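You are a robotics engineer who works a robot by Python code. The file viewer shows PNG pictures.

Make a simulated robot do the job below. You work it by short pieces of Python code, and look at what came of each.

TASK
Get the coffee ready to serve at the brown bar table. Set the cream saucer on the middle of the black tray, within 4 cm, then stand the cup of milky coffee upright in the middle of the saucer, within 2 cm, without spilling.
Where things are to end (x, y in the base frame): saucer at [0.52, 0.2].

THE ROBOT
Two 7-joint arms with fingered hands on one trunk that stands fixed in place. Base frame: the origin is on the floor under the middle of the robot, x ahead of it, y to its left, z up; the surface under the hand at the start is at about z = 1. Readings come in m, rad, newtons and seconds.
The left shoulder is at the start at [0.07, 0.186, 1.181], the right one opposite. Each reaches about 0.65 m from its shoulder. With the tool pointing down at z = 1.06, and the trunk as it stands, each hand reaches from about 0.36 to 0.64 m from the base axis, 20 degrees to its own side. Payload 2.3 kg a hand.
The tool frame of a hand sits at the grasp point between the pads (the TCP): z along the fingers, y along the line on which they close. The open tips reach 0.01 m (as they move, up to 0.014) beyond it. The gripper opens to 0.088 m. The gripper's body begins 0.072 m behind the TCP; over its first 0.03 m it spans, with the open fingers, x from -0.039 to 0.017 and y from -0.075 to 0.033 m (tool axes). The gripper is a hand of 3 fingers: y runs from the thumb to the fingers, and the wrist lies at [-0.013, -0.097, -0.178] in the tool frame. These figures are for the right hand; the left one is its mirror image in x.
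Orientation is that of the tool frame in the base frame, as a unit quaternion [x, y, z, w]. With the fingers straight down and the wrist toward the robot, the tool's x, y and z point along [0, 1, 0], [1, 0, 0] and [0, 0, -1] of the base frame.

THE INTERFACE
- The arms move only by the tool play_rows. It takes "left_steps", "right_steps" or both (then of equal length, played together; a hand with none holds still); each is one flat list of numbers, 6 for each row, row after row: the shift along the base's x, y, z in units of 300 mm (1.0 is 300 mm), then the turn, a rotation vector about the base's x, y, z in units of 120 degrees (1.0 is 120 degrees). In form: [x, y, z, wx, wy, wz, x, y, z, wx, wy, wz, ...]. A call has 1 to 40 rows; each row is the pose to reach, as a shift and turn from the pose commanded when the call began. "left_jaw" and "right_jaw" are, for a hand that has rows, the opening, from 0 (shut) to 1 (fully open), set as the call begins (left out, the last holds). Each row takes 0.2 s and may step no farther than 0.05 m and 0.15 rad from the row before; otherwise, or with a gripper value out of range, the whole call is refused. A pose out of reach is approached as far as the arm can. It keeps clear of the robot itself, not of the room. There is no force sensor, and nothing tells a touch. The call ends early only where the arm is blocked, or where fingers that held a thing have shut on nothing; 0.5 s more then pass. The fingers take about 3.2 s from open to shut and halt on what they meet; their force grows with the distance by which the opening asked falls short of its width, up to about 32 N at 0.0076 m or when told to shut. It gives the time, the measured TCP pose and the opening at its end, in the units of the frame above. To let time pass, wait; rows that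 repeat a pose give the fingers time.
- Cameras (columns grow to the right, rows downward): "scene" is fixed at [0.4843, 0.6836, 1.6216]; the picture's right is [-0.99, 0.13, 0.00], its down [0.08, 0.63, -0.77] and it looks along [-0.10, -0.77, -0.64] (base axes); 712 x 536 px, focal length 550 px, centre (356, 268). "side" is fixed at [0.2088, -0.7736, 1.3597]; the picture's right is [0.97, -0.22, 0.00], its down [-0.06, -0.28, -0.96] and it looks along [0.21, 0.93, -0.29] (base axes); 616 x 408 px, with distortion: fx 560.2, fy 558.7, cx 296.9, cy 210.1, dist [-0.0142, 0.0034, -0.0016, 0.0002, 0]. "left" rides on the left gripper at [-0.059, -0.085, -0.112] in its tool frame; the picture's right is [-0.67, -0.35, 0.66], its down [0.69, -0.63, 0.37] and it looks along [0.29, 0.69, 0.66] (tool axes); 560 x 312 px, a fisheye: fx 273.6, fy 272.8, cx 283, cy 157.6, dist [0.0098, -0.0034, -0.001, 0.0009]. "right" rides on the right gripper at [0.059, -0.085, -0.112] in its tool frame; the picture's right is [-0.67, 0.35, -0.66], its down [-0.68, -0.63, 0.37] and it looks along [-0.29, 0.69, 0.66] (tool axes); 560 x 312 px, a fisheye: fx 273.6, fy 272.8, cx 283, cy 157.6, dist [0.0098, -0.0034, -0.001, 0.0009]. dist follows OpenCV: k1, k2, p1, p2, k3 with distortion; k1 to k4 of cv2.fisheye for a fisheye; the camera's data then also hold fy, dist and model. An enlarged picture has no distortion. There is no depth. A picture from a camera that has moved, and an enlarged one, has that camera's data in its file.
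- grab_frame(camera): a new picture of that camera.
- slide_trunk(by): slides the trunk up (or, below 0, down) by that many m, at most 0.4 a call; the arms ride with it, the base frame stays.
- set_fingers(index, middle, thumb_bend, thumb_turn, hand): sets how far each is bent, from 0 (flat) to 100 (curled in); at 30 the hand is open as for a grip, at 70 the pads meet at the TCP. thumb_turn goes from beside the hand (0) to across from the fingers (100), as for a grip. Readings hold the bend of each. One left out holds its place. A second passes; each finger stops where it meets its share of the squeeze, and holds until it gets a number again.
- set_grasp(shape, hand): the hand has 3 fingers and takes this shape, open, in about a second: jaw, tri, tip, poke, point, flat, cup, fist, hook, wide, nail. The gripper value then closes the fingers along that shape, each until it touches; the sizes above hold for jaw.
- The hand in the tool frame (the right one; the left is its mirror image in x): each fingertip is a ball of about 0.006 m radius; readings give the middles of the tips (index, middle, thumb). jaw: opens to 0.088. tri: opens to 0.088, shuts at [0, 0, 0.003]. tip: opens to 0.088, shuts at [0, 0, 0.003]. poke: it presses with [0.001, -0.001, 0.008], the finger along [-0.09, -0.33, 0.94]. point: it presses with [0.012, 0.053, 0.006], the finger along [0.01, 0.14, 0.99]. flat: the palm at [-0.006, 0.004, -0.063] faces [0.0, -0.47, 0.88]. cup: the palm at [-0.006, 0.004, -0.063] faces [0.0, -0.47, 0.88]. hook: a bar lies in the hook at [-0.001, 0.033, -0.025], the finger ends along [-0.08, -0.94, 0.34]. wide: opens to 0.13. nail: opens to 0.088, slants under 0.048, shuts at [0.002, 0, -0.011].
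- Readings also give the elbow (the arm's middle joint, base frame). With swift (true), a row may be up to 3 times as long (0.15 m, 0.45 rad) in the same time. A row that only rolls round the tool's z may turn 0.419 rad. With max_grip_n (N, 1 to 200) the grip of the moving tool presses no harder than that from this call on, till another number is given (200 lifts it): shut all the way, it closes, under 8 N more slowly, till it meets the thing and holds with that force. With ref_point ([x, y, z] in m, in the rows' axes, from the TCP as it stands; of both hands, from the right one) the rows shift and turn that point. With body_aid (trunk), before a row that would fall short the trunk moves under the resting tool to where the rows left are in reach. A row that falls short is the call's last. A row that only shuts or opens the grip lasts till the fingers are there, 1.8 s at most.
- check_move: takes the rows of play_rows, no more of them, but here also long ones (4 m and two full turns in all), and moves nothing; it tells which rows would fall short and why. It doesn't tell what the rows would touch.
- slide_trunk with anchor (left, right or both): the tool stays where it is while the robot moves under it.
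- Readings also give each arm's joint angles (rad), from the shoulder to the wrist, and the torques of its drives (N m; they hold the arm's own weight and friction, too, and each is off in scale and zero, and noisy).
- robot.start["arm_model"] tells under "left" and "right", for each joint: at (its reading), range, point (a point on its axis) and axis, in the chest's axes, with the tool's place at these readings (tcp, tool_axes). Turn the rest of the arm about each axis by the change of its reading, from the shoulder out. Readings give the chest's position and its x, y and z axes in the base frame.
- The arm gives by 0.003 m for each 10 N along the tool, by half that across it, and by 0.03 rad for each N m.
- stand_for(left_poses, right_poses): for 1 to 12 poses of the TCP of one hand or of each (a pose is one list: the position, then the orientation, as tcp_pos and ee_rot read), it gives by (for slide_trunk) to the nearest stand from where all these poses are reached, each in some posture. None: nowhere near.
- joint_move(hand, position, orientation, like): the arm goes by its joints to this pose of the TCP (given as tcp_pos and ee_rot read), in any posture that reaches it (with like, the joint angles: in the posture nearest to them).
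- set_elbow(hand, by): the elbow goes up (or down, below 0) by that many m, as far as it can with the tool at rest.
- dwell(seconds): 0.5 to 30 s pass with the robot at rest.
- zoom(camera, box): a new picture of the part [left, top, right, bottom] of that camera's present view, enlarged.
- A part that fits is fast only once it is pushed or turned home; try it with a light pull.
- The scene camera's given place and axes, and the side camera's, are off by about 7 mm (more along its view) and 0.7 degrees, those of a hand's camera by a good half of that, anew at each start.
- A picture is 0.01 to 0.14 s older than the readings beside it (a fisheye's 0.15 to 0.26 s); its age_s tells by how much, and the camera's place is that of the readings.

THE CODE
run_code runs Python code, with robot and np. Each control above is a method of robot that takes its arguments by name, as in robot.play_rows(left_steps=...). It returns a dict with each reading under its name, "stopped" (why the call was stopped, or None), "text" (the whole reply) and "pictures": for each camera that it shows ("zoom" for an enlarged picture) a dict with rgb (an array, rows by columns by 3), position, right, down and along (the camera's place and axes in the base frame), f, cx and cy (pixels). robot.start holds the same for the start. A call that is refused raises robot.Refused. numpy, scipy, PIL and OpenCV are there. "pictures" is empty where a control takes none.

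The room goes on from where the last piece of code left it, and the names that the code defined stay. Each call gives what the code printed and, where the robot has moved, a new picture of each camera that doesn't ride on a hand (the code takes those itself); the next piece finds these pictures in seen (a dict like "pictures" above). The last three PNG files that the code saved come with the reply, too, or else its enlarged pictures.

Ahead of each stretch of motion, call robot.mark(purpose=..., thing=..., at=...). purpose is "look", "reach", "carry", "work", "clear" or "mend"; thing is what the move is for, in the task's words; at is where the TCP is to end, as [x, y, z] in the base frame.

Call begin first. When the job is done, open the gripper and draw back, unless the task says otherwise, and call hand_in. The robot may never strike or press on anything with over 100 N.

Request:
begin()

```text
The code runs in /workdir/runs/start0.
time: 0.0
left_tcp_pos: [0.3379, 0.11, 1.2013]
left_ee_rot: [0.707, 0.707, 0.0, -0.001]
left_opening: 0.0876
left_shape: jaw
left_bend: [30.0, 30.0, 30.0, 97.0]
left_fingertips: [[-0.0052, 0.0491, 0.0013], [0.0092, 0.0502, 0.0032], [0.0007, -0.0499, 0.0011]]
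left_joint angles: [2.747, 0.698, 1.211, 2.068, 1.923, 1.386, -1.876]
left_joint torques: [3.18, -0.88, 2.05, -1.8, -0.27, -0.14, 0.06]
left_elbow: [0.149, 0.3173, 1.3542]
right_tcp_pos: [0.3816, -0.248, 1.2212]
right_ee_rot: [0.706, 0.708, 0.0, 0.0]
right_opening: 0.0874
right_shape: jaw
right_bend: [30.0, 30.0, 30.0, 97.0]
right_fingertips: [[0.0047, 0.0493, 0.0019], [-0.0098, 0.0503, 0.0031], [0.0007, -0.0498, 0.0008]]
right_joint angles: [2.971, 0.951, 0.757, 1.785, -1.196, -1.34, 0.618]
right_joint torques: [2.84, -3.35, 1.56, -1.23, -0.19, 0.37, 0.02]
right_elbow: [0.1113, -0.3624, 1.3226]
trunk travel left (down, up): [-0.739, 0.101]
chest position: [0.0042, -0.0016, 1.1813]
chest axes: [[1.0, -0.0002, -0.0032], [0.0002, 1.0, 0.0009], [0.0032, -0.0009, 1.0]]
at 0 s; pictures: scene, side
```

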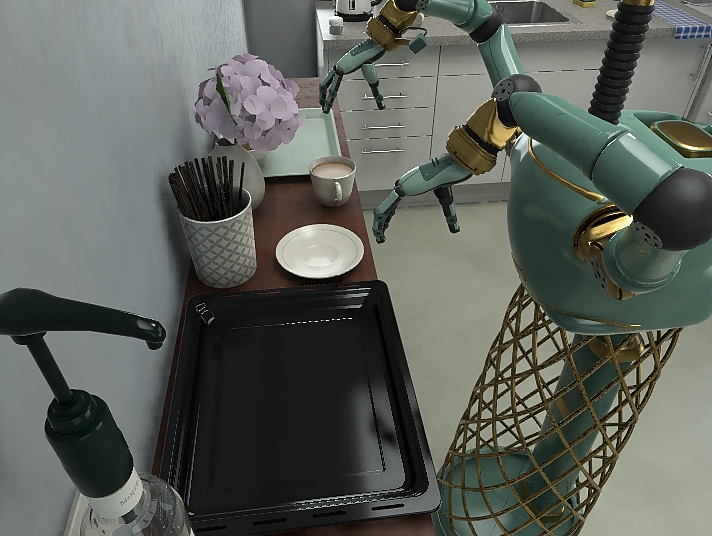

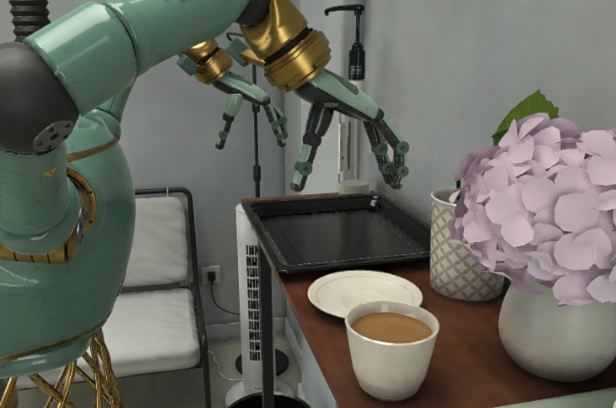

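```python
from PIL import Image
import json
st=robot.start
print(st.keys())
for k,p in st['pictures'].items():
    print(k,{a:b for a,b in p.items() if a!='rgb'})
print(st['arm_model'])
z1=robot.zoom(camera='scene',box=[260,140,390,290])
z2=robot.zoom(camera='side',box=[290,250,460,408])
for z in (z1,z2):
    p=z['pictures']['zoom']; print(p['rgb'].shape,{a:b for a,b in p.items() if a!='rgb'})
```

```text
dict_keys(['stopped', 'text', 'time', 'left_tcp_pos', 'left_ee_rot', 'left_opening', 'left_shape', 'left_bend', 'left_fingertips', 'left_joint angles', 'left_joint torques', 'left_elbow', 'right_tcp_pos', 'right_ee_rot', 'right_opening', 'right_shape', 'right_bend', 'right_fingertips', 'right_joint angles', 'right_joint torques', 'right_elbow', 'trunk travel left (down, up)', 'chest position', 'chest axes', 'pictures', 'arm_model'])
scene {'position': array([0.4843, 0.6836, 1.6216]), 'right': array([-0.992 ,  0.1263,  0.    ]), 'down': array([ 0.0803,  0.6309, -0.7717]), 'along': array([-0.0974, -0.7655, -0.636 ]), 'f': 549.6, 'cx': 356.0, 'cy': 268.0, 'age_s': 0.08}
right {'position': array([ 0.2962, -0.192 ,  1.3329]), 'right': array([ 0.3497, -0.6719,  0.6529]), 'down': array([-0.6309, -0.6841, -0.366 ]), 'along': array([ 0.6925, -0.2839, -0.6631]), 'f': 273.6, 'cx': 283.0, 'cy': 157.6, 'fy': 272.8, 'dist': array([ 0.0098, -0.0034, -0.001 ,  0.0009]), 'model': 'fisheye', 'age_s': 0.192}
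left {'position': array([0.2507, 0.0483, 1.3125]), 'right': array([-0.3474, -0.6689, -0.6572]), 'down': array([-0.6295,  0.6858, -0.3652]), 'along': array([ 0.6949,  0.2869, -0.6594]), 'f': 273.6, 'cx': 283.0, 'cy': 157.6, 'fy': 272.8, 'dist': array([ 0.0098, -0.0034, -0.001 ,  0.0009]), 'model': 'fisheye', 'age_s': 0.247}
side {'position': array([ 0.2088, -0.7736,  1.3597]), 'right': array([ 0.9748, -0.2232,  0.    ]), 'down': array([-0.0646, -0.2823, -0.9572]), 'along': array([ 0.2136,  0.933 , -0.2896]), 'f': 560.2, 'cx': 296.9, 'cy': 210.1, 'fy': 558.7, 'dist': array([-0.0142,  0.0034, -0.0016,  0.0002,  0.    ]), 'model': 'radial', 'age_s': 0.077}
{'left': {'at': [2.74767, 0.69743, 1.21143, 2.06734, 1.923, 1.38509, -1.8771], 'range': [[-1.15192, 2.96706], [-0.40143, 2.56563], [-2.56563, 2.56563], [0.03491, 2.51327], [-2.86234, 2.86234], [-2.00713, 2.00713], [-3.00197, 3.00197]], 'point': [[0.0662, 0.1333, -0.0002], [0.0662, 0.187, -0.0002], [0.0862, 0.2311, 0.0484], [0.1458, 0.3176, 0.1715], [0.1813, 0.2594, 0.1928], [0.2313, 0.1249, 0.1977], [0.2646, 0.1248, 0.154]], 'axis': [[0.0, -1.0, 0.0009], [-0.9246, 0.0003, 0.3809], [-0.292, -0.6429, -0.7081], [0.7796, 0.269, -0.5656], [-0.3481, 0.9368, -0.0342], [0.7577, 0.3026, 0.5782], [-0.6068, 0.0006, 0.7948]], 'slides': [False, False, False, False, False, False, False], 'tcp': [0.3293, 0.112, 0.0205], 'tool_axes': [[-0.0006, 1.0, -0.0012], [1.0, 0.0006, 0.0063], [0.0063, -0.0012, -1.0]]}, 'right': {'at': [2.9709, 0.9519, 0.75817, 1.78582, -1.19555, -1.34024, 0.61837], 'range': [[-1.15192, 2.96706], [-0.40143, 2.56563], [-2.56563, 2.56563], [0.03491, 2.51327], [-2.86234, 2.86234], [-2.00713, 2.00713], [-3.00197, 3.00197]], 'point': [[0.0662, -0.1311, 0.0], [0.0662, -0.1849, 0.0001], [0.0728, -0.2407, 0.0394], [0.1069, -0.3619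, 0.1411], [0.1651, -0.3402, 0.1763], [0.2757, -0.2592, 0.2192], [0.309, -0.2592, 0.1754]], 'axis': [[0.0, -1.0, 0.0009], [0.986, -0.0002, -0.1666], [0.0967, -0.814, 0.5727], [-0.5795, 0.4218, 0.6973], [0.77, 0.5638, 0.2988], [0.461, -0.8152, 0.3505], [0.6055, 0.0002, -0.7959]], 'slides': [False, False, False, False, False, False, False], 'tcp': [0.3734, -0.2465, 0.0418], 'tool_axes': [[0.0005, 1.0, 0.0006], [1.0, -0.0005, 0.0046], [0.0046, 0.0006, -1.0]]}}
(536, 712, 3) {'position': array([0.4843, 0.6836, 1.6216]), 'right': array([-0.992 ,  0.1263,  0.    ]), 'down': array([ 0.0803,  0.6309, -0.7717]), 'along': array([-0.0974, -0.7655, -0.636 ]), 'f': 1963.9, 'cx': 466.8, 'cy': 457.4, 'age_s': 0.08}
(411, 616, 3) {'position': array([ 0.2088, -0.7736,  1.3597]), 'right': array([ 0.9748, -0.2232,  0.    ]), 'down': array([-0.0646, -0.2823, -0.9572]), 'along': array([ 0.2136,  0.933 , -0.2896]), 'f': 1443.3, 'cx': 105.9, 'cy': -103.2, 'age_s': 0.077}
at 0 s; pictures: 002_zoom.png, 003_zoom.png
```

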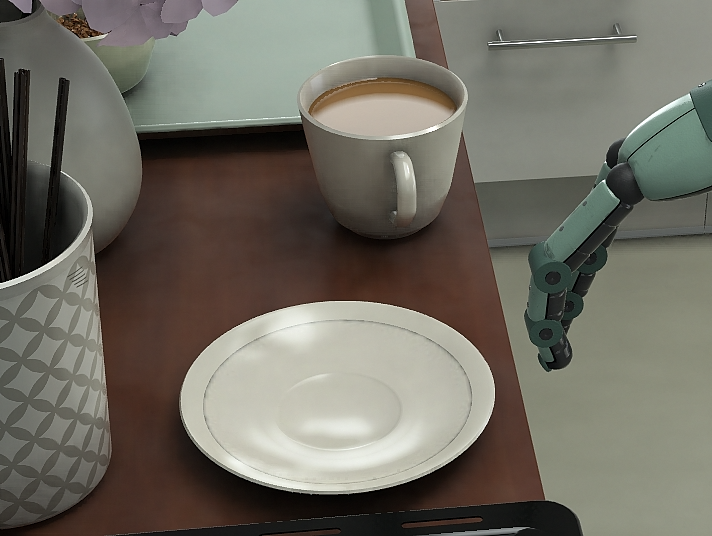

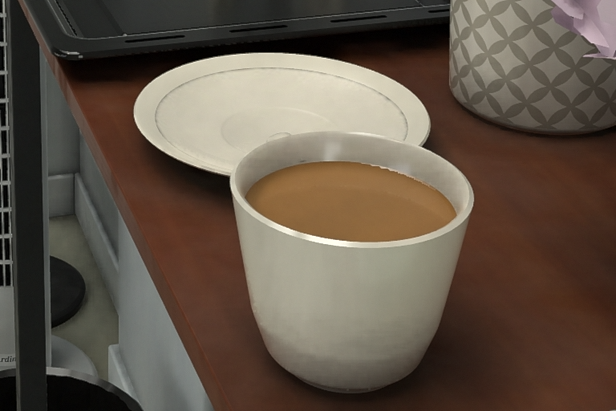

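```python
import cv2
Z1=z1['pictures']['zoom'];Z2=z2['pictures']['zoom']
def save(p,name,s=1):
    im=Image.fromarray(p['rgb'] if isinstance(p,dict) else p)
    if s!=1: im=im.resize((int(im.width*s),int(im.height*s)),Image.LANCZOS)
    im.save(name)
save(st['pictures']['left'],'l0.png',2);save(st['pictures']['right'],'r0.png',2);save(st['pictures']['scene'],'s0.png',2)
```

```text
at 0 s; pictures: l0.png, r0.png, s0.png
```

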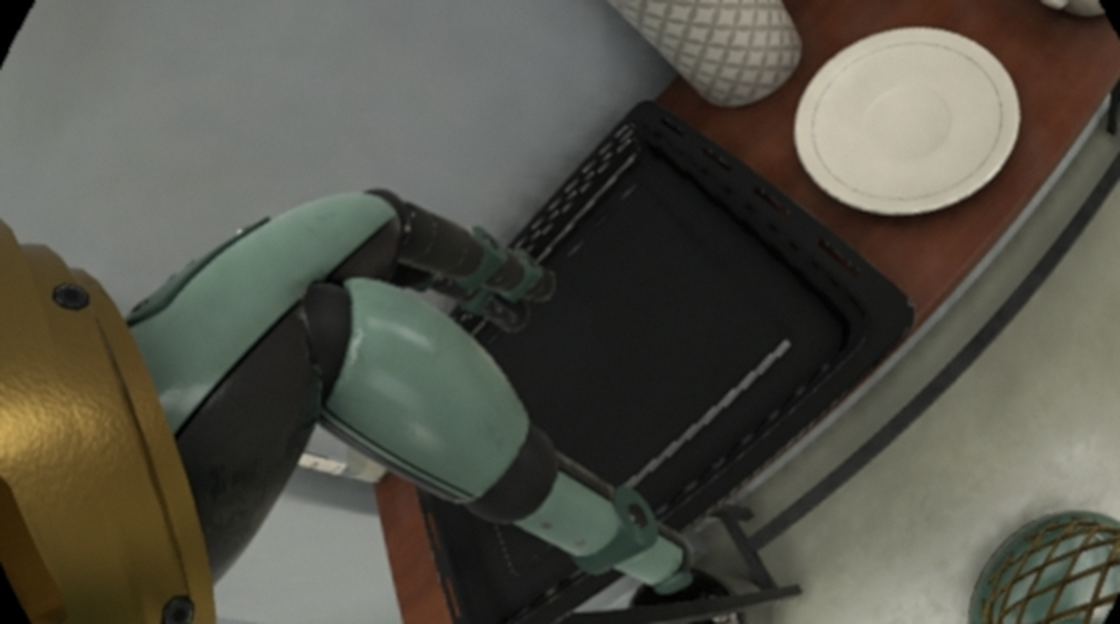

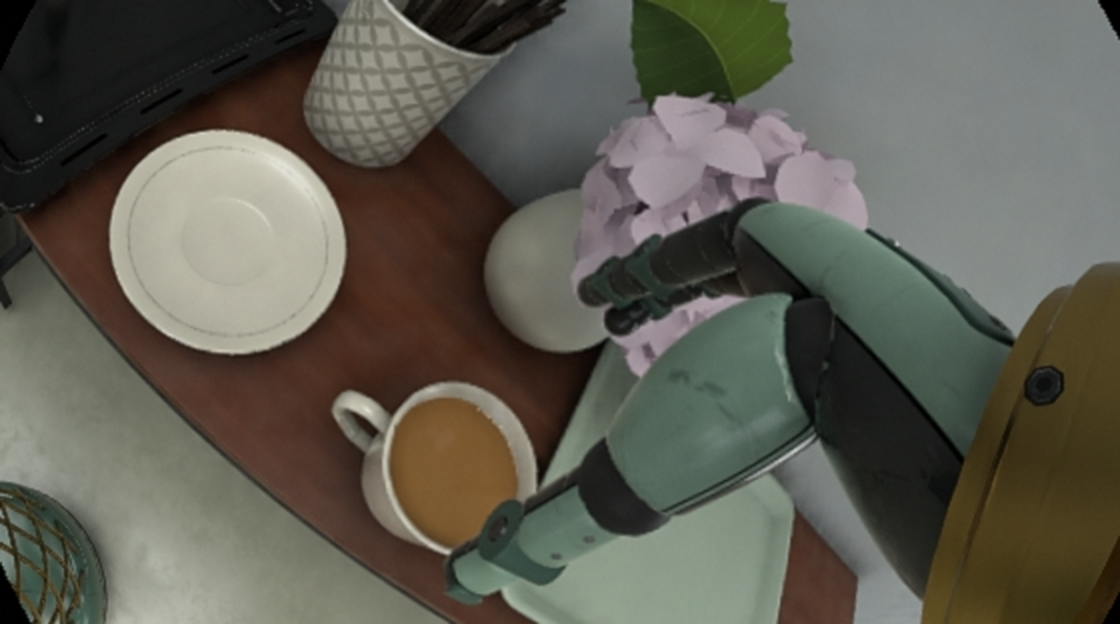

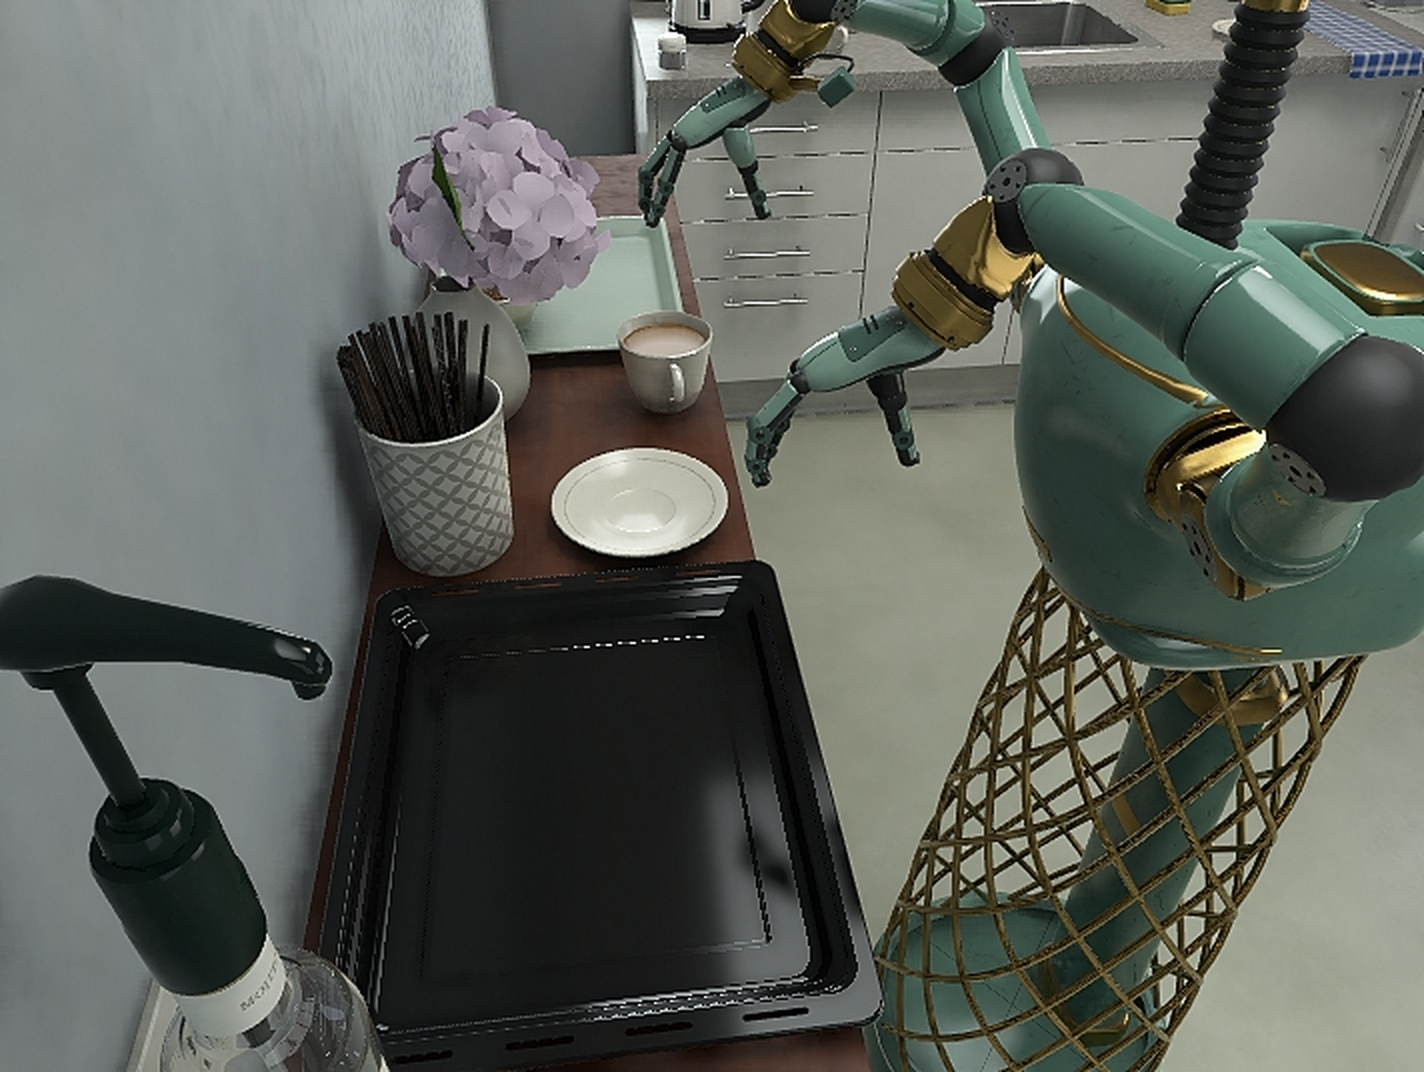

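```python
from scipy.spatial.transform import Rotation as R
from scipy.optimize import least_squares
def axes(p): return np.array([p['right'],p['down'],p['along']])
def proj(p,X):
    X=np.atleast_2d(np.array(X,float)); c=(X-p['position'])@axes(p).T
    f=p['f'];fy=p.get('fy',f);m=p.get('model')
    if m=='fisheye':
        r=np.hypot(c[:,0],c[:,1]);th=np.arctan2(r,c[:,2]);k=p['dist']
        td=th*(1+k[0]*th**2+k[1]*th**4+k[2]*th**6+k[3]*th**8)
        x=c[:,0]/r*td;y=c[:,1]/r*td
    else:
        x=c[:,0]/c[:,2];y=c[:,1]/c[:,2]
        if m=='radial':
            k1,k2,p1,p2,k3=p['dist'];r2=x*x+y*y;s=1+k1*r2+k2*r2**2+k3*r2**3
            x,y=x*s+2*p1*x*y+p2*(r2+2*x*x),y*s+p1*(r2+2*y*y)+2*p2*x*y
    return np.c_[f*x+p['cx'],fy*y+p['cy']]
def ray(p,uv):
    uv=np.atleast_2d(np.array(uv,float));f=p['f'];fy=p.get('fy',f);m=p.get('model')
    x=(uv[:,0]-p['cx'])/f;y=(uv[:,1]-p['cy'])/fy
    if m=='fisheye':
        td=np.hypot(x,y);th=td.copy();k=p['dist']
        for i in range(20): th=td/(1+k[0]*th**2+k[1]*th**4+k[2]*th**6+k[3]*th**8)
        c=np.c_[x/td*np.sin(th),y/td*np.sin(th),np.cos(th)]
    else:
        if m=='radial':
            K=np.array([[f,0,p['cx']],[0,fy,p['cy']],[0,0,1]])
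            q=cv2.undistortPoints(uv.reshape(-1,1,2),K,np.array(p['dist'])).reshape(-1,2);x,y=q.T
        c=np.c_[x,y,np.ones(len(x))];c/=np.linalg.norm(c,axis=1)[:,None]
    return c@axes(p)
def onz(p,uv,z):
    d=ray(p,uv);t=(z-p['position'][2])/d[:,2];return p['position']+d*t[:,None]
def tri(obs):
    A=np.zeros((3,3));b=np.zeros(3)
    for p,uv in obs:
        d=ray(p,uv)[0];M=np.eye(3)-np.outer(d,d);A+=M;b+=M@p['position']
    X=np.linalg.solve(A,b)
    return X,[ (proj(p,X)[0]-uv).round(1) for p,uv in obs]
P0=st['pictures']
print('saucer center',tri([(Z1,(338,396)),(Z2,(282,117)),(P0['left'],(907/2,120/2)),(P0['right'],(228/2,241/2))]))
print('cup center',tri([(Z1,(383,96)),(Z2,(351,188)),(P0['right'],(460/2,470/2))]))
za=robot.zoom(camera='scene',box=[270,212,374,290])['pictures']['zoom']
zb=robot.zoom(camera='side',box=[300,250,430,336])['pictures']['zoom']
zc=robot.zoom(camera='right',box=[40,50,190,190])['pictures']['zoom']
```

```text
saucer center (array([ 0.45544725, -0.10220376,  1.0195267 ]), [array([-11.7,  -5.2]), array([-8. ,  2.8]), array([1.2, 1.2]), array([-0.4, -1. ])])
cup center (array([ 0.41473852, -0.28965033,  1.08165157]), [array([-12.9,  -2.5]), array([-12.8,   0. ]), array([-1.1,  2.1])])
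at 0 s; pictures: 004_zoom.png, 005_zoom.png, 006_zoom.png
```

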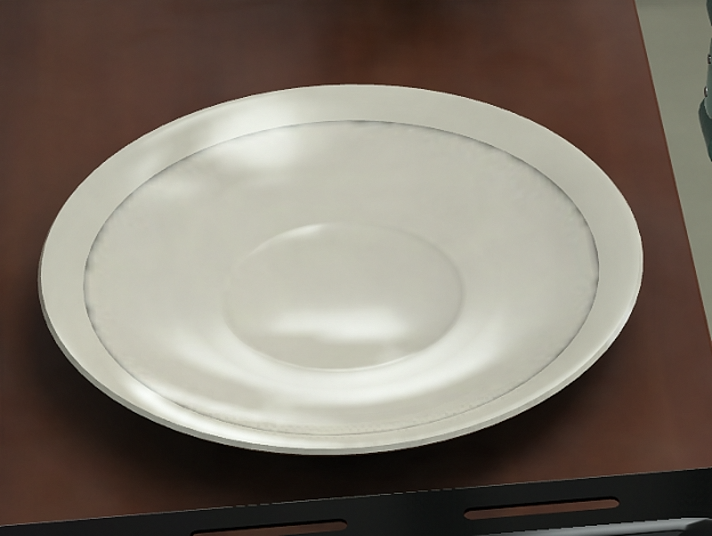

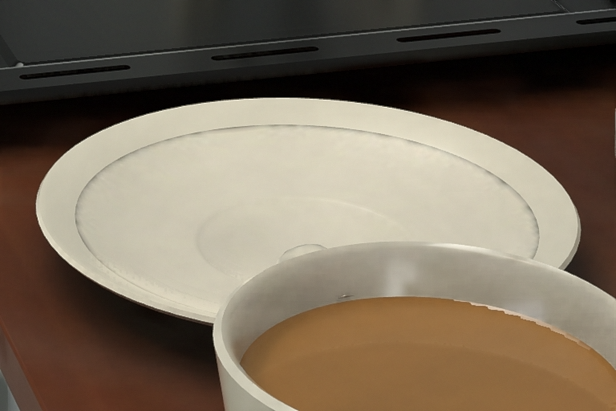

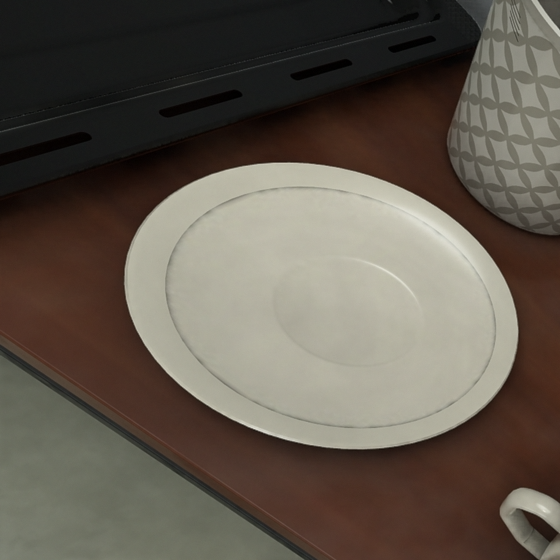

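```python
zd=robot.zoom(camera='left',box=[380,0,530,130])['pictures']['zoom']
ze=robot.zoom(camera='right',box=[155,170,295,310])['pictures']['zoom']
zf=robot.zoom(camera='scene',box=[290,148,374,211])['pictures']['zoom']
for p in (za,zb,zc,zd,ze,zf): print(p['rgb'].shape,{a:b for a,b in p.items() if a!='rgb'})
```

```text
(536, 712, 3) {'position': array([0.4843, 0.6836, 1.6216]), 'right': array([-0.992 ,  0.1263,  0.    ]), 'down': array([ 0.0803,  0.6309, -0.7717]), 'along': array([-0.0974, -0.7655, -0.636 ]), 'f': 3762.7, 'cx': 588.8, 'cy': 384.4, 'age_s': 0.08}
(411, 616, 3) {'position': array([ 0.2088, -0.7736,  1.3597]), 'right': array([ 0.9748, -0.2232,  0.    ]), 'down': array([-0.0646, -0.2823, -0.9572]), 'along': array([ 0.2136,  0.933 , -0.2896]), 'f': 2649.0, 'cx': -14.9, 'cy': -188.6, 'age_s': 0.077}
(560, 560, 3) {'position': array([ 0.2962, -0.192 ,  1.3329]), 'right': array([ 0.3497, -0.6719,  0.6529]), 'down': array([-0.6309, -0.6841, -0.366 ]), 'along': array([ 0.6925, -0.2839, -0.6631]), 'f': 579.2, 'cx': 765.4, 'cy': 402.2, 'age_s': 0.192}
(560, 560, 3) {'position': array([0.2507, 0.0483, 1.3125]), 'right': array([-0.3474, -0.6689, -0.6572]), 'down': array([-0.6295,  0.6858, -0.3652]), 'along': array([ 0.6949,  0.2869, -0.6594]), 'f': 487.8, 'cx': -181.2, 'cy': 542.7, 'age_s': 0.247}
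(560, 560, 3) {'position': array([ 0.2962, -0.192 ,  1.3329]), 'right': array([ 0.3497, -0.6719,  0.6529]), 'down': array([-0.6309, -0.6841, -0.366 ]), 'along': array([ 0.6925, -0.2839, -0.6631]), 'f': 882.7, 'cx': 509.6, 'cy': -40.5, 'age_s': 0.192}
(536, 712, 3) {'position': array([0.4843, 0.6836, 1.6216]), 'right': array([-0.992 ,  0.1263,  0.    ]), 'down': array([ 0.0803,  0.6309, -0.7717]), 'along': array([-0.0974, -0.7655, -0.636 ]), 'f': 4658.6, 'cx': 559.4, 'cy': 1018.1, 'age_s': 0.08}
at 0 s; pictures: 007_zoom.png, 008_zoom.png, 009_zoom.png
```

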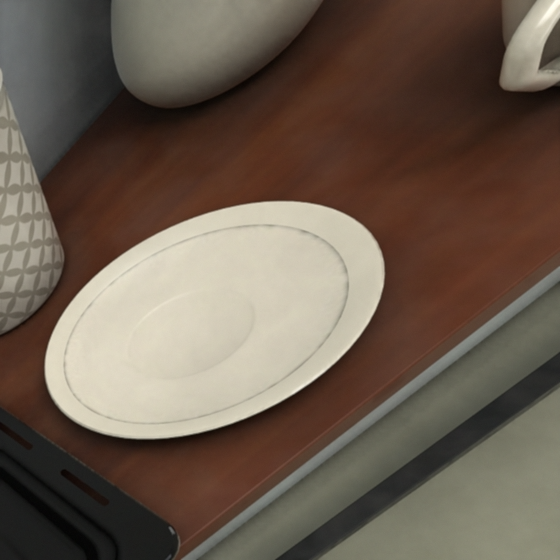

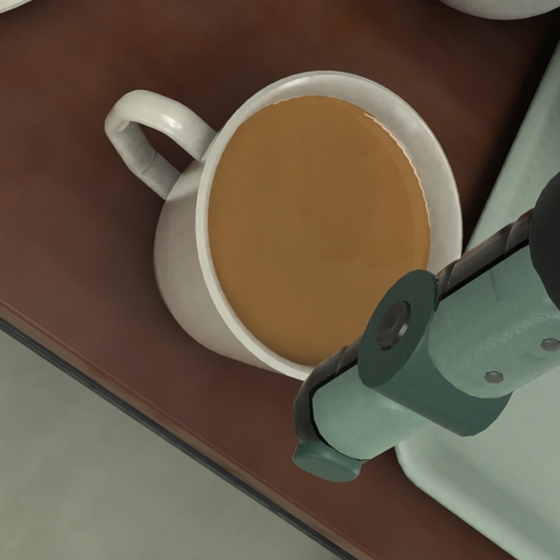

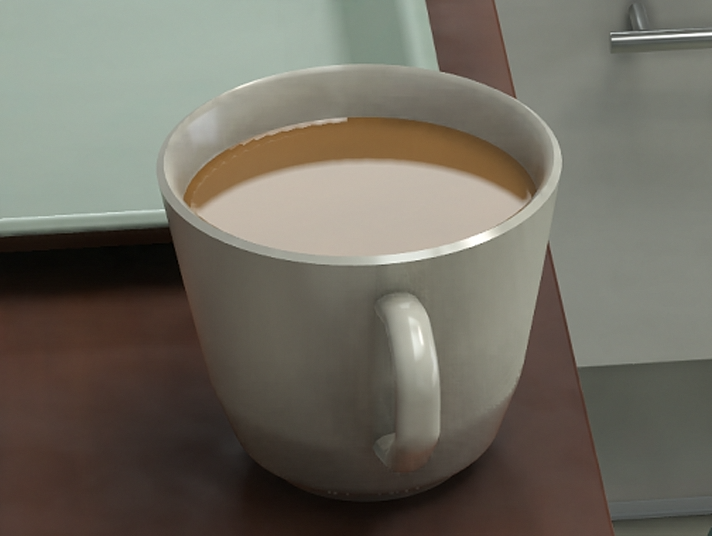

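```python
def contour(p,seed,thr=120):
    g=p['rgb'][:,:,1].astype(np.uint8);m=(cv2.GaussianBlur(g,(3,3),0)>thr).astype(np.uint8)
    m=cv2.morphologyEx(m,cv2.MORPH_CLOSE,np.ones((5,5),np.uint8))
    n,l=cv2.connectedComponents(m);m=(l==l[seed[1],seed[0]]).astype(np.uint8)
    c=max(cv2.findContours(m,cv2.RETR_EXTERNAL,cv2.CHAIN_APPROX_NONE)[0],key=len)[:,0,:].astype(float)
    return c
ca=contour(za,(340,270),105);cb=contour(zb,(300,170),125);cc=contour(zc,(320,300),115);cd=contour(zd,(200,320),130)
cb=cb[(cb[:,1]<250)&~((cb[:,1]>230)&(cb[:,0]>200)&(cb[:,0]<560))|((cb[:,0]<205)&(cb[:,1]<330))]
sub=lambda c,n=40:c[np.linspace(0,len(c)-1,n).astype(int)]
circ={'saucer':[('scene',za,sub(ca)),('side',zb,sub(cb)),('right',zc,sub(cc)),('left',zd,sub(cd))],
 'line':[('scene',za,[(84,285),(350,121),(599,262),(330,434),(140,181),(540,173),(560,351),(140,381)]),
         ('side',zb,[(76,212),(270,125),(539,232),(130,153),(440,148),(120,274)]),
         ('right',zc,[(165,285),(295,187),(496,335),(360,427),(215,369),(200,217)]),
         ('left',zd,[(64,368),(270,225),(348,278),(140,424),(130,268),(300,355)])],
 'well':[('scene',za,[(223,300),(345,223),(464,292),(345,370),(270,240),(430,244)]),
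         ('right',zc,[(274,300),(340,256),(423,320),(355,367),(400,280)]),
         ('left',zd,[(127,352),(215,290),(254,314),(165,380)]),
         ('side',zb,[(196,240),(300,197),(215,213)])],
 'cup':[('scene',zf,[(157,172),(360,64),(562,158),(360,265),(220,96),(500,91),(500,236),(220,241)]),
        ('side',Z2,[(230,181),(345,131),(473,197),(355,247)]),
        ('side',zb,[(213,330),(400,241),(260,273),(560,268)]),
        ('right',ze,[(196,220),(325,70),(462,230),(290,375),(235,114),(420,118),(225,318)])]}
def corr(p,d):
    q=dict(p);Rm=R.from_rotvec(d[3:6]).as_matrix()
    q['position']=p['position']+d[:3]
    for k in('right','down','along'):q[k]=Rm@p[k]
    return q
cams=['scene','side','right','left']
def cres(p,uv,c):
    th=np.linspace(0,2*np.pi,721);X=np.c_[c[0]+c[3]*np.cos(th),c[1]+c[3]*np.sin(th),np.full(721,c[2])]
    q=proj(p,X);uv=np.array(uv,float)
    i=np.argmin(((uv[:,None]-q[None,:-1])**2).sum(2),1);t=q[i+1]-q[i];t/=np.linalg.norm(t,axis=1)[:,None]
    e=uv-q[i];e=e[:,0]*t[:,1]-e[:,1]*t[:,0]
    sc=np.linalg.norm(q-q.mean(0),axis=1).mean()/c[3]
    return e/sc
for n,obs in circ.items():
    x0=[.415,-.29,1.08,.045] if n=='cup' else [.455,-.1,1.02,.07 if n!='well' else .03]
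    r=least_squares(lambda c:np.concatenate([cres(p,uv,c) for _,p,uv in obs]),x0,diff_step=1e-4)
    print(n,r.x.round(4),np.abs(r.fun).mean())
zg=robot.zoom(camera='scene',box=[360,170,480,260])['pictures']['zoom']
zh=robot.zoom(camera='scene',box=[300,50,400,125])['pictures']['zoom']
zi=robot.zoom(camera='side',box=[200,70,420,215])['pictures']['zoom']
def tips(s,h):
    return np.array(s[h+'_tcp_pos'])+R.from_quat(s[h+'_ee_rot']).apply(np.array(s[h+'_fingertips']))
def draw(p,Xs,name,s=1,r=3):
    im=cv2.resize(p['rgb'],None,fx=s,fy=s,interpolation=cv2.INTER_CUBIC).copy()
    for u in proj(p,Xs):
        if np.all(np.abs(u)<1e4): cv2.circle(im,(int(round(u[0]*s)),int(round(u[1]*s))),r,(255,0,0),-1)
    Image.fromarray(im).save(name)
T=np.r_[tips(st,'left'),tips(st,'right')]
draw(zg,T,'a.png');draw(zh,T,'b.png');draw(zi,T,'c.png',2)
```

```text
saucer [ 0.4575 -0.101   1.0242  0.0787] 0.0029126122469021487
line [ 0.4568 -0.101   1.0207  0.0667] 0.0036116510611951583
well [ 0.4556 -0.1014  1.0113  0.0313] 0.0034940633464515406
cup [ 0.4162 -0.2897  1.0825  0.0473] 0.003906420538812547
at 0 s; pictures: a.png, b.png, c.png
```

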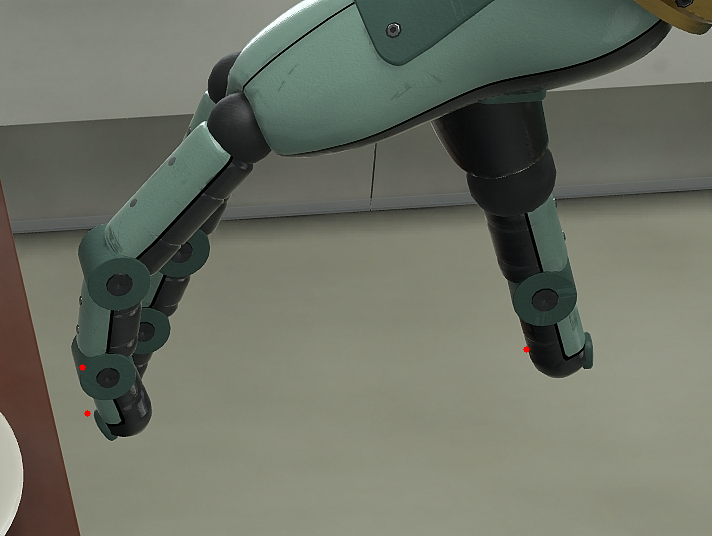

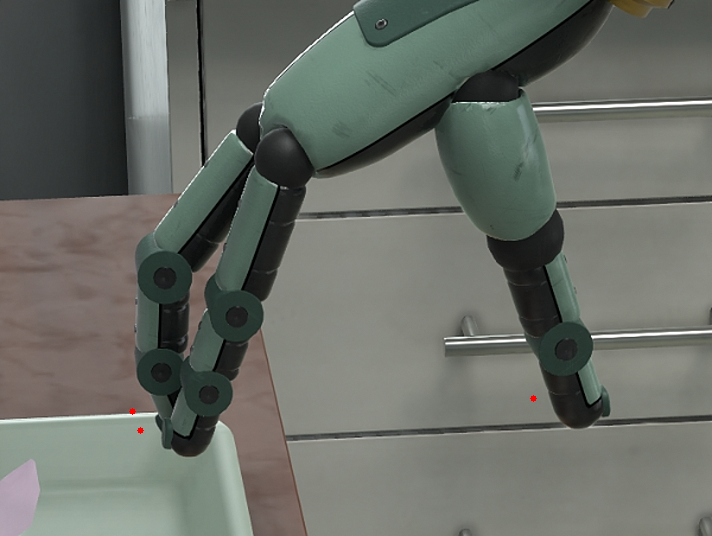

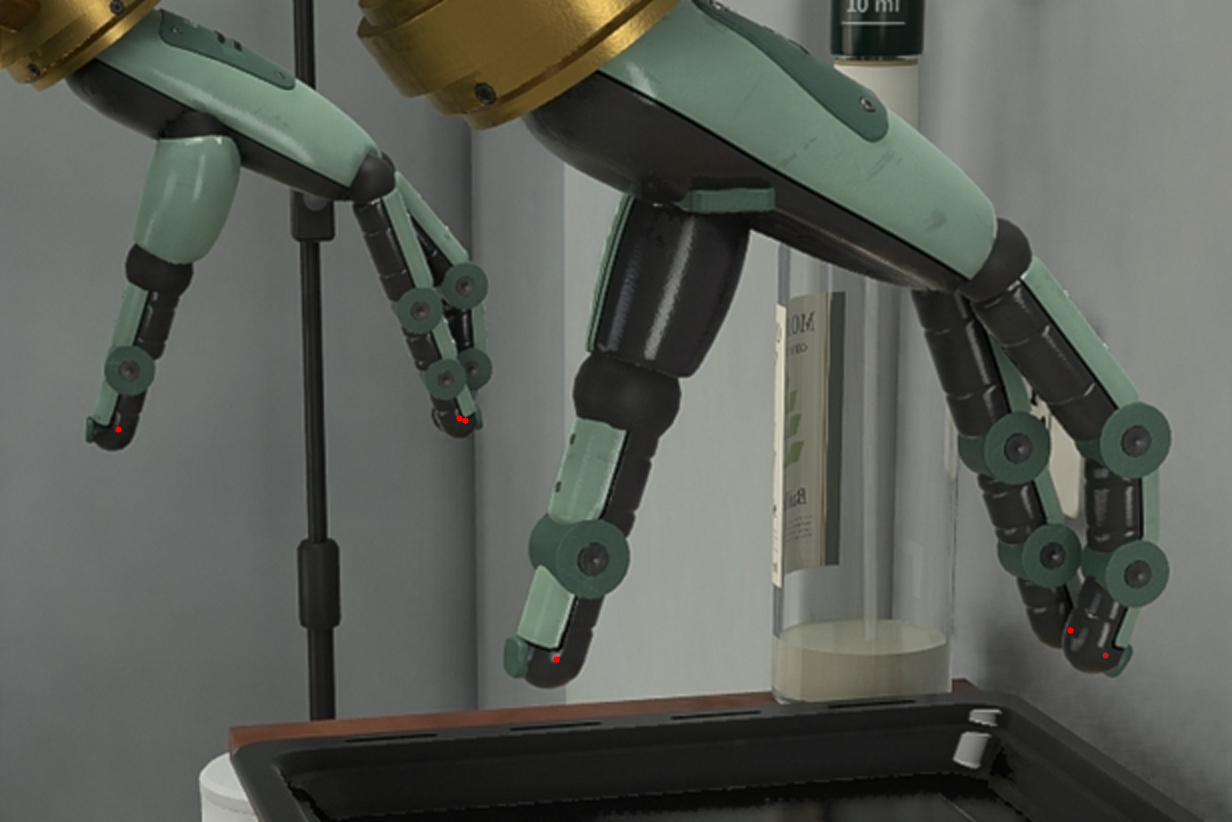

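```python
tipobs=[('scene',zg,T[1],(126,412)),('scene',zg,T[2],(555,352)),('scene',zh,T[3],(191,436)),('scene',zh,T[5],(578,406)),
 ('side',zi,T[2],(57,216)),('side',zi,T[0],(226,210)),('side',zi,T[5],(276,330)),('side',zi,T[4],(546,322.5)),('side',zi,T[3],(527,311))]
names=list(circ)
def unpack(x):
    D={c:x[6*i:6*i+6] for i,c in enumerate(cams)};y=x[24:]
    C={'saucer':[y[0],y[1],y[2],y[3]],'line':[y[0],y[1],y[4],y[5]],'well':[y[0],y[1],y[6],y[7]],'cup':y[8:12]}
    return D,C
def pres(p,X,uv):
    return (proj(p,X)[0]-uv)/p['f']*((X-p['position'])@p['along'])
def F(x):
    D,C=unpack(x);r=[]
    for n,obs in circ.items():
        for c,p,uv in obs:
            r.append(cres(corr(p,D[c]),uv,C[n])/(0.0005 if n!='well' else .001)*np.sqrt(min(1,8/len(uv))))
    for c,p,X,uv in tipobs: r.append(pres(corr(p,D[c]),X,uv)/0.0015)
    for c in cams:
        s=1 if c in('scene','side') else .6
        r.append(D[c][:3]/(.005*s));r.append(D[c][3:]/(.009*s))
    return np.concatenate(r)
x0=np.r_[np.zeros(24),.457,-.101,1.024,.078,1.02,.066,1.011,.031,.416,-.29,1.082,.047]
def jac(f,h=1e-5):
    def J(x):
        f0=f(x);return np.array([(f(x+h*e)-f0)/h for e in np.eye(len(x))]).T
    return J
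r=least_squares(F,x0,jac=jac(F));D,C=unpack(r.x);xb=r.x
print(r.cost);print({k:v.round(4) for k,v in D.items()});print({k:np.round(v,4) for k,v in C.items()})
print(np.sqrt(np.diag(np.linalg.inv(r.jac.T@r.jac)))[24:].round(4))
for c,p,X,uv in tipobs: print(pres(corr(p,D[c]),X,uv).round(4))
zj=robot.zoom(camera='scene',box=[150,265,450,536])['pictures']['zoom']
zk=robot.zoom(camera='side',box=[225,170,445,300])['pictures']['zoom']
zl=robot.zoom(camera='side',box=[320,295,470,408])['pictures']['zoom']
save(zj,'a.png',2);save(zk,'b.png',2);save(zl,'c.png',2)
```

```text
60.34619021588604
{'scene': array([ 0.0021,  0.0028,  0.0002, -0.0029,  0.0004,  0.0105]), 'side': array([ 0.0009, -0.0013, -0.0004,  0.0023,  0.009 , -0.0035]), 'right': array([-0.0011,  0.0009, -0.0022, -0.0008, -0.0034, -0.0016]), 'left': array([-0.0032,  0.0023, -0.0024,  0.0068, -0.001 ,  0.0007])}
{'saucer': array([ 0.4601, -0.1007,  1.0218,  0.0793]), 'line': array([ 0.4601, -0.1007,  1.0185,  0.0673]), 'well': array([ 0.4601, -0.1007,  1.0093,  0.0318]), 'cup': array([ 0.4198, -0.2911,  1.0814,  0.0478])}
[0.0007 0.0009 0.0008 0.0002 0.0008 0.0002 0.0009 0.0003 0.0007 0.001
 0.0007 0.0002]
[-0.0008  0.0009]
[0.0013 0.0006]
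[-0.0008  0.0004]
[0.0002 0.0004]
[-0.0015 -0.    ]
[ 0.0009 -0.0001]
[-0.001  -0.0006]
[0.0005 0.0003]
[0.001 0.   ]
at 0 s; pictures: a.png, b.png, c.png
```

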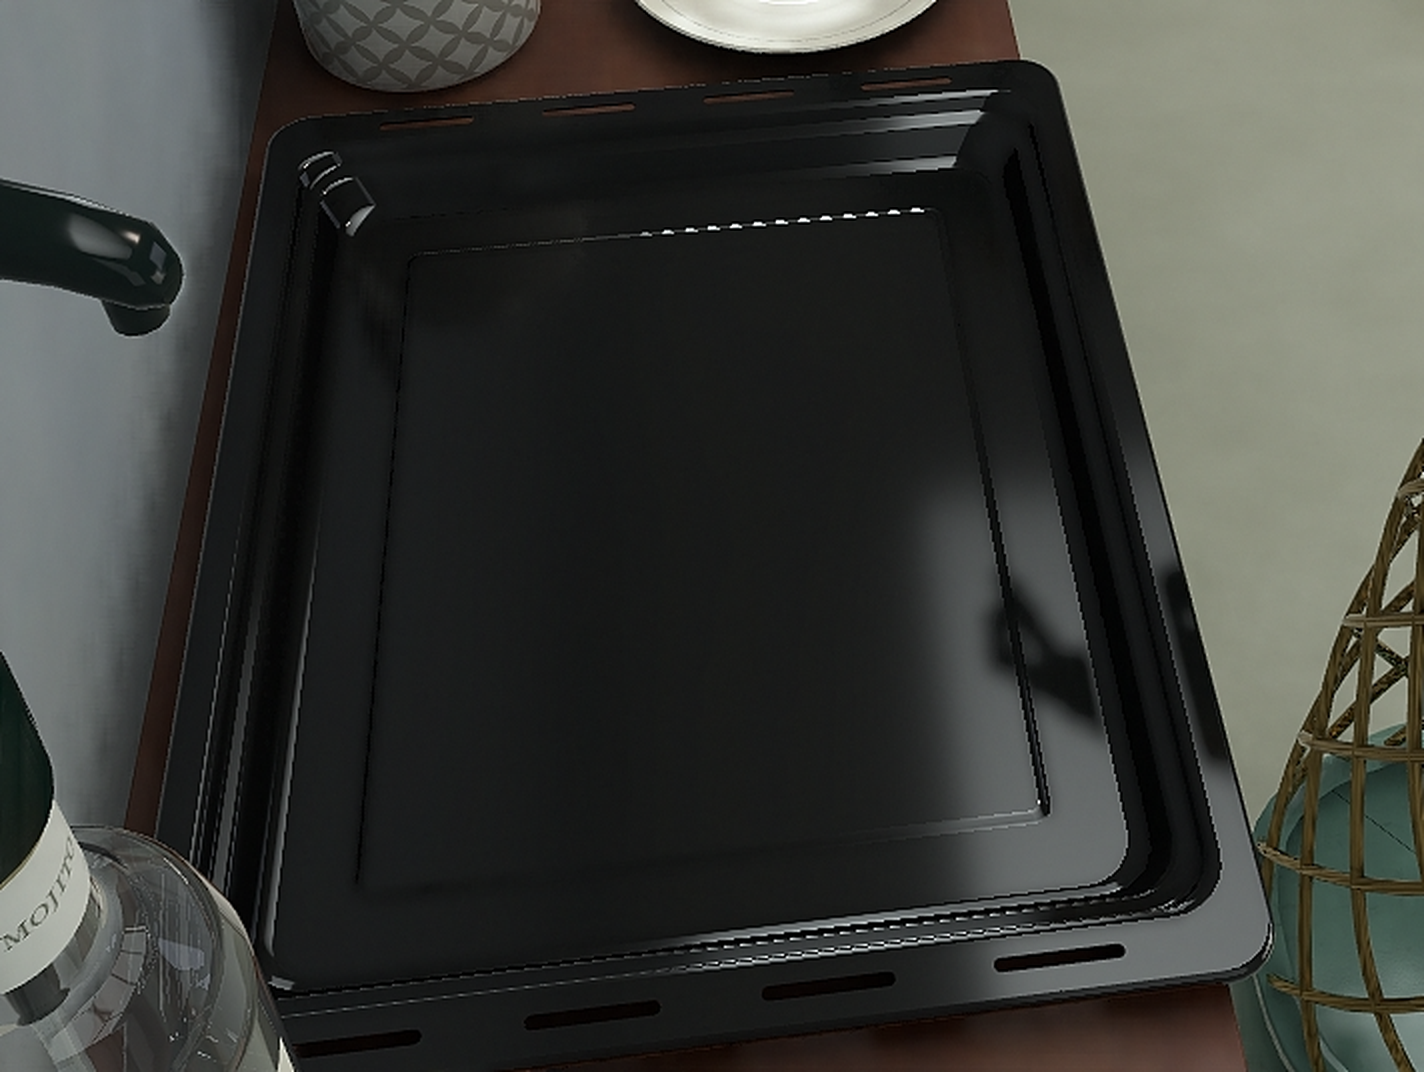

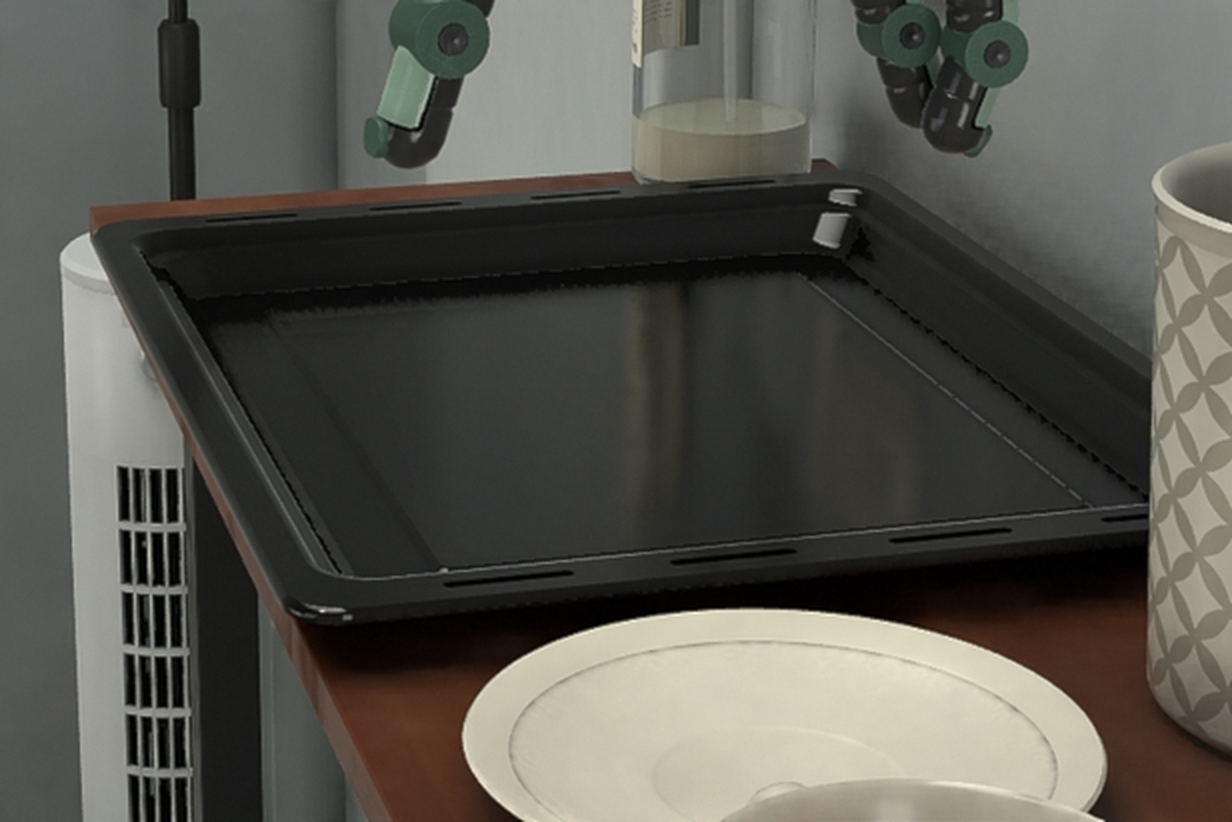

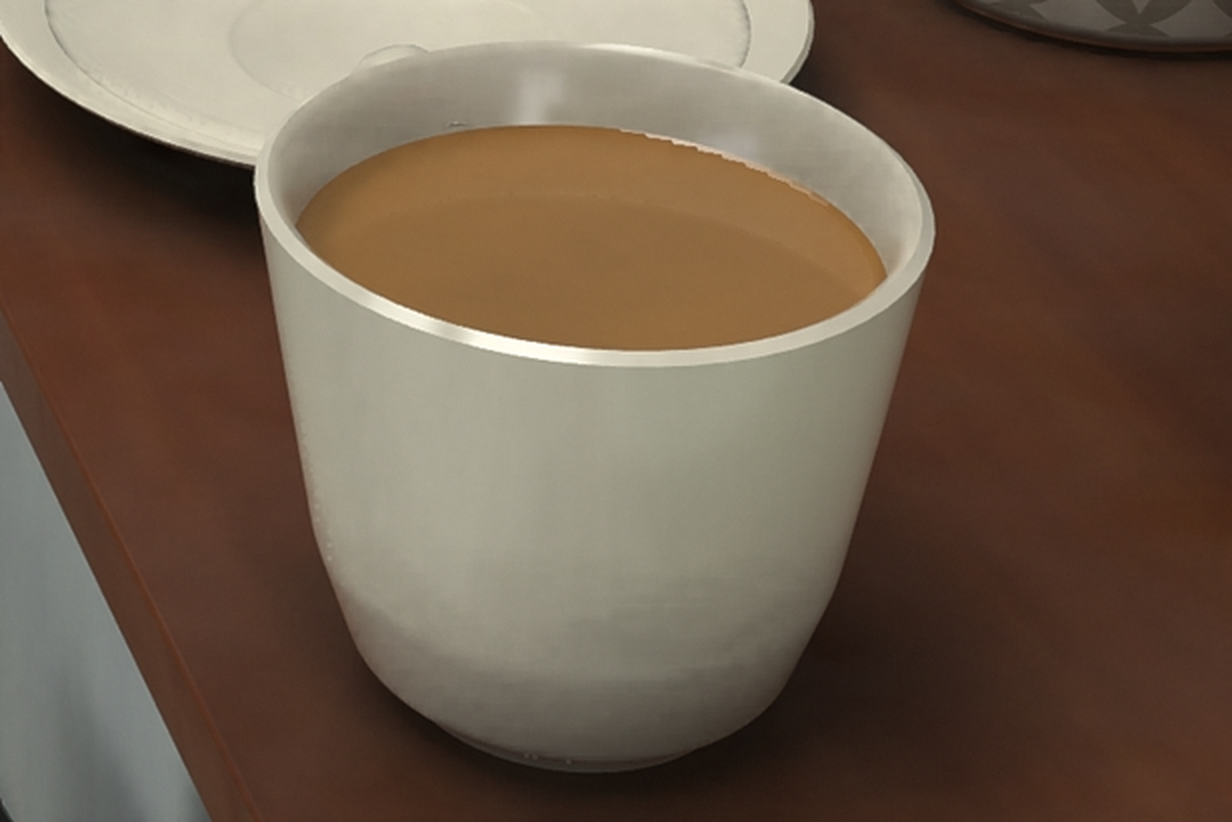

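```python
S=lambda p:corr(p,D['scene']);Sd=lambda p:corr(p,D['side']);Rr=lambda p:corr(p,D['right']);Ll=lambda p:corr(p,D['left'])
h=lambda u,v:np.array([u/2,v/2])
np.set_printoptions(precision=4,suppress=True,linewidth=160)
print('slots near');
for a,b in [((906,84),(508,578)),((748,97),(733,556)),((588,110),(950,535))]: print(tri([(S(zj),h(*a)),(Sd(zk),h(*b))]))
print('slots far')
for a,b in [((1060,958),(250,217)),((828,986),(415,206)),((592,1015),(576,195))]: print(tri([(S(zj),h(*a)),(Sd(zk),h(*b))]))
print('floor corners')
for a,b in [((1048,815),(268,314)),((358,888),(797,273))]: print(tri([(S(zj),h(*a)),(Sd(zk),h(*b))]))
print(onz(S(zj),[h(1048,815),h(358,888),h(410,256),h(940,208)],1.004))
print('table edge')
for z in (0.995,1.0,1.005):
    print(z,onz(S(za),[(635,0),(712,345)],z)[:,:2].ravel(),onz(Sd(zl),[h(0,293),h(258,820)],z)[:,:2].ravel(),onz(Rr(ze),[(0,300),(385,560)],z)[:,:2].ravel(),onz(Ll(zd),[(180,543),(560,250)],z)[:,:2].ravel())
# cup profile from silhouettes: closest approach of ray to axis
cup=np.array(C['cup'])
def prof(p,uvs):
    zs=np.arange(0.996,1.084,.004);out=[]
    for z in zs:
        out.append(np.min(np.linalg.norm(onz(p,uvs,z)[:,:2]-cup[:2],axis=1)))
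    return np.c_[zs,out]
def dens(pts):
    pts=np.array(pts,float);return np.concatenate([np.linspace(a,b,30) for a,b in zip(pts[:-1],pts[1:])])
a=prof(Sd(zl),dens([(255,190),(272,290),(296,425),(318,540),(352,630),(375,676),(436,722),(500,760),(580,772)])/2)
b=prof(Sd(zl),dens([(934,240),(900,355),(868,470),(836,585),(803,650),(775,700),(698,750),(650,767),(580,772)])/2)
print(np.c_[a,b[:,1]])
print('handle',tri([(S(zf),(397,300)),(Rr(ze),(206,143))]),tri([(S(zf),(392,450)),(Rr(ze),(172,186))]),tri([(S(zf),(420,385)),(Rr(ze),(118,112))]))
print('holder top',tri([(S(P0['scene']),(215,205)),(Sd(P0['side']),(474,198))]))
print('flowers',tri([(S(P0['scene']),(248,103)),(Sd(P0['side']),(562,212)),(Rr(P0['right']),(358,112))]))
print('pump',tri([(S(P0['scene']),(155,340)),(Sd(P0['side']),(327,13))]))
```

```text
slots near
(array([0.4189, 0.0081, 1.0246]), [array([-0.,  0.]), array([0., 0.])])
(array([0.4848, 0.0084, 1.0244]), [array([-0.1, -0. ]), array([-0.1,  0.1])])
(array([0.5505, 0.0086, 1.0242]), [array([-0.1, -0. ]), array([-0.1,  0.1])])
slots far
(array([0.4156, 0.3867, 1.0255]), [array([-0.1,  0. ]), array([-0.1,  0. ])])
(array([0.4816, 0.3869, 1.0251]), [array([-0.6, -0.1]), array([-0.4,  0.1])])
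(array([0.5475, 0.3871, 1.0247]), [array([-1.2, -0.3]), array([-0.8,  0.2])])
floor corners
(array([0.4104, 0.33  , 1.0035]), [array([-1.9, -0.1]), array([-1.5,  0. ])])
(array([0.6202, 0.3292, 1.0032]), [array([-1.6, -0.5]), array([-1.2,  0.5])])
[[0.4093 0.3305 1.004 ]
 [0.6191 0.3301 1.004 ]
 [0.6218 0.0643 1.004 ]
 [0.411  0.0618 1.004 ]]
table edge
0.995 [ 0.3629 -0.253   0.3633 -0.0863] [ 0.3684 -0.1507  0.3671 -0.3048] [ 0.3665 -0.2369  0.3675 -0.4105] [ 0.368  -0.0043  0.3668 -0.1958]
1.0 [ 0.3639 -0.2455  0.3643 -0.0801] [ 0.3662 -0.1593  0.365  -0.3112] [ 0.3654 -0.2362  0.3664 -0.4073] [ 0.3661 -0.0034  0.3649 -0.1919]
1.005 [ 0.3649 -0.238   0.3653 -0.0739] [ 0.364  -0.1678  0.3628 -0.3177] [ 0.3644 -0.2356  0.3653 -0.404 ] [ 0.3642 -0.0026  0.363  -0.188 ]
[[0.996  0.0158 0.016 ]
 [1.     0.0214 0.0214]
 [1.004  0.0263 0.0267]
 [1.008  0.0303 0.0301]
 [1.012  0.0331 0.0331]
 [1.016  0.0345 0.0346]
 [1.02   0.0359 0.036 ]
 [1.024  0.0373 0.0374]
 [1.028  0.0384 0.0385]
 [1.032  0.0391 0.0392]
 [1.036  0.0399 0.0399]
 [1.04   0.0406 0.0406]
 [1.044  0.0414 0.0413]
 [1.048  0.0421 0.0419]
 [1.052  0.0428 0.0426]
 [1.056  0.0435 0.0433]
 [1.06   0.0442 0.044 ]
 [1.064  0.0449 0.0447]
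 [1.068  0.0456 0.0455]
 [1.072  0.0462 0.0462]
 [1.076  0.0469 0.047 ]
 [1.08   0.0476 0.0477]
 [1.084  0.0484 0.0485]]
handle (array([ 0.4152, -0.2442,  1.0711]), [array([0.8, 0.4]), array([ 0.7, -0.6])]) (array([ 0.4168, -0.253 ,  1.0252]), [array([0.2, 0. ]), array([ 0.1, -0.3])]) (array([ 0.4111, -0.2195,  1.0623]), [array([6.6, 3.3]), array([ 5.3, -3.3])])
holder top (array([ 0.6263, -0.0828,  1.1415]), [array([-1. , -0.7]), array([-1.1,  0.8])])
flowers (array([ 0.5789, -0.3145,  1.2018]), [array([-3.2,  5.4]), array([-6.3, -7.6]), array([5.5, 6.4])])
pump (array([0.5681, 0.481 , 1.4167]), [array([-4.6, -2.7]), array([-1. ,  0.7])])
at 0 s; pictures: none, as the robot has not moved
```

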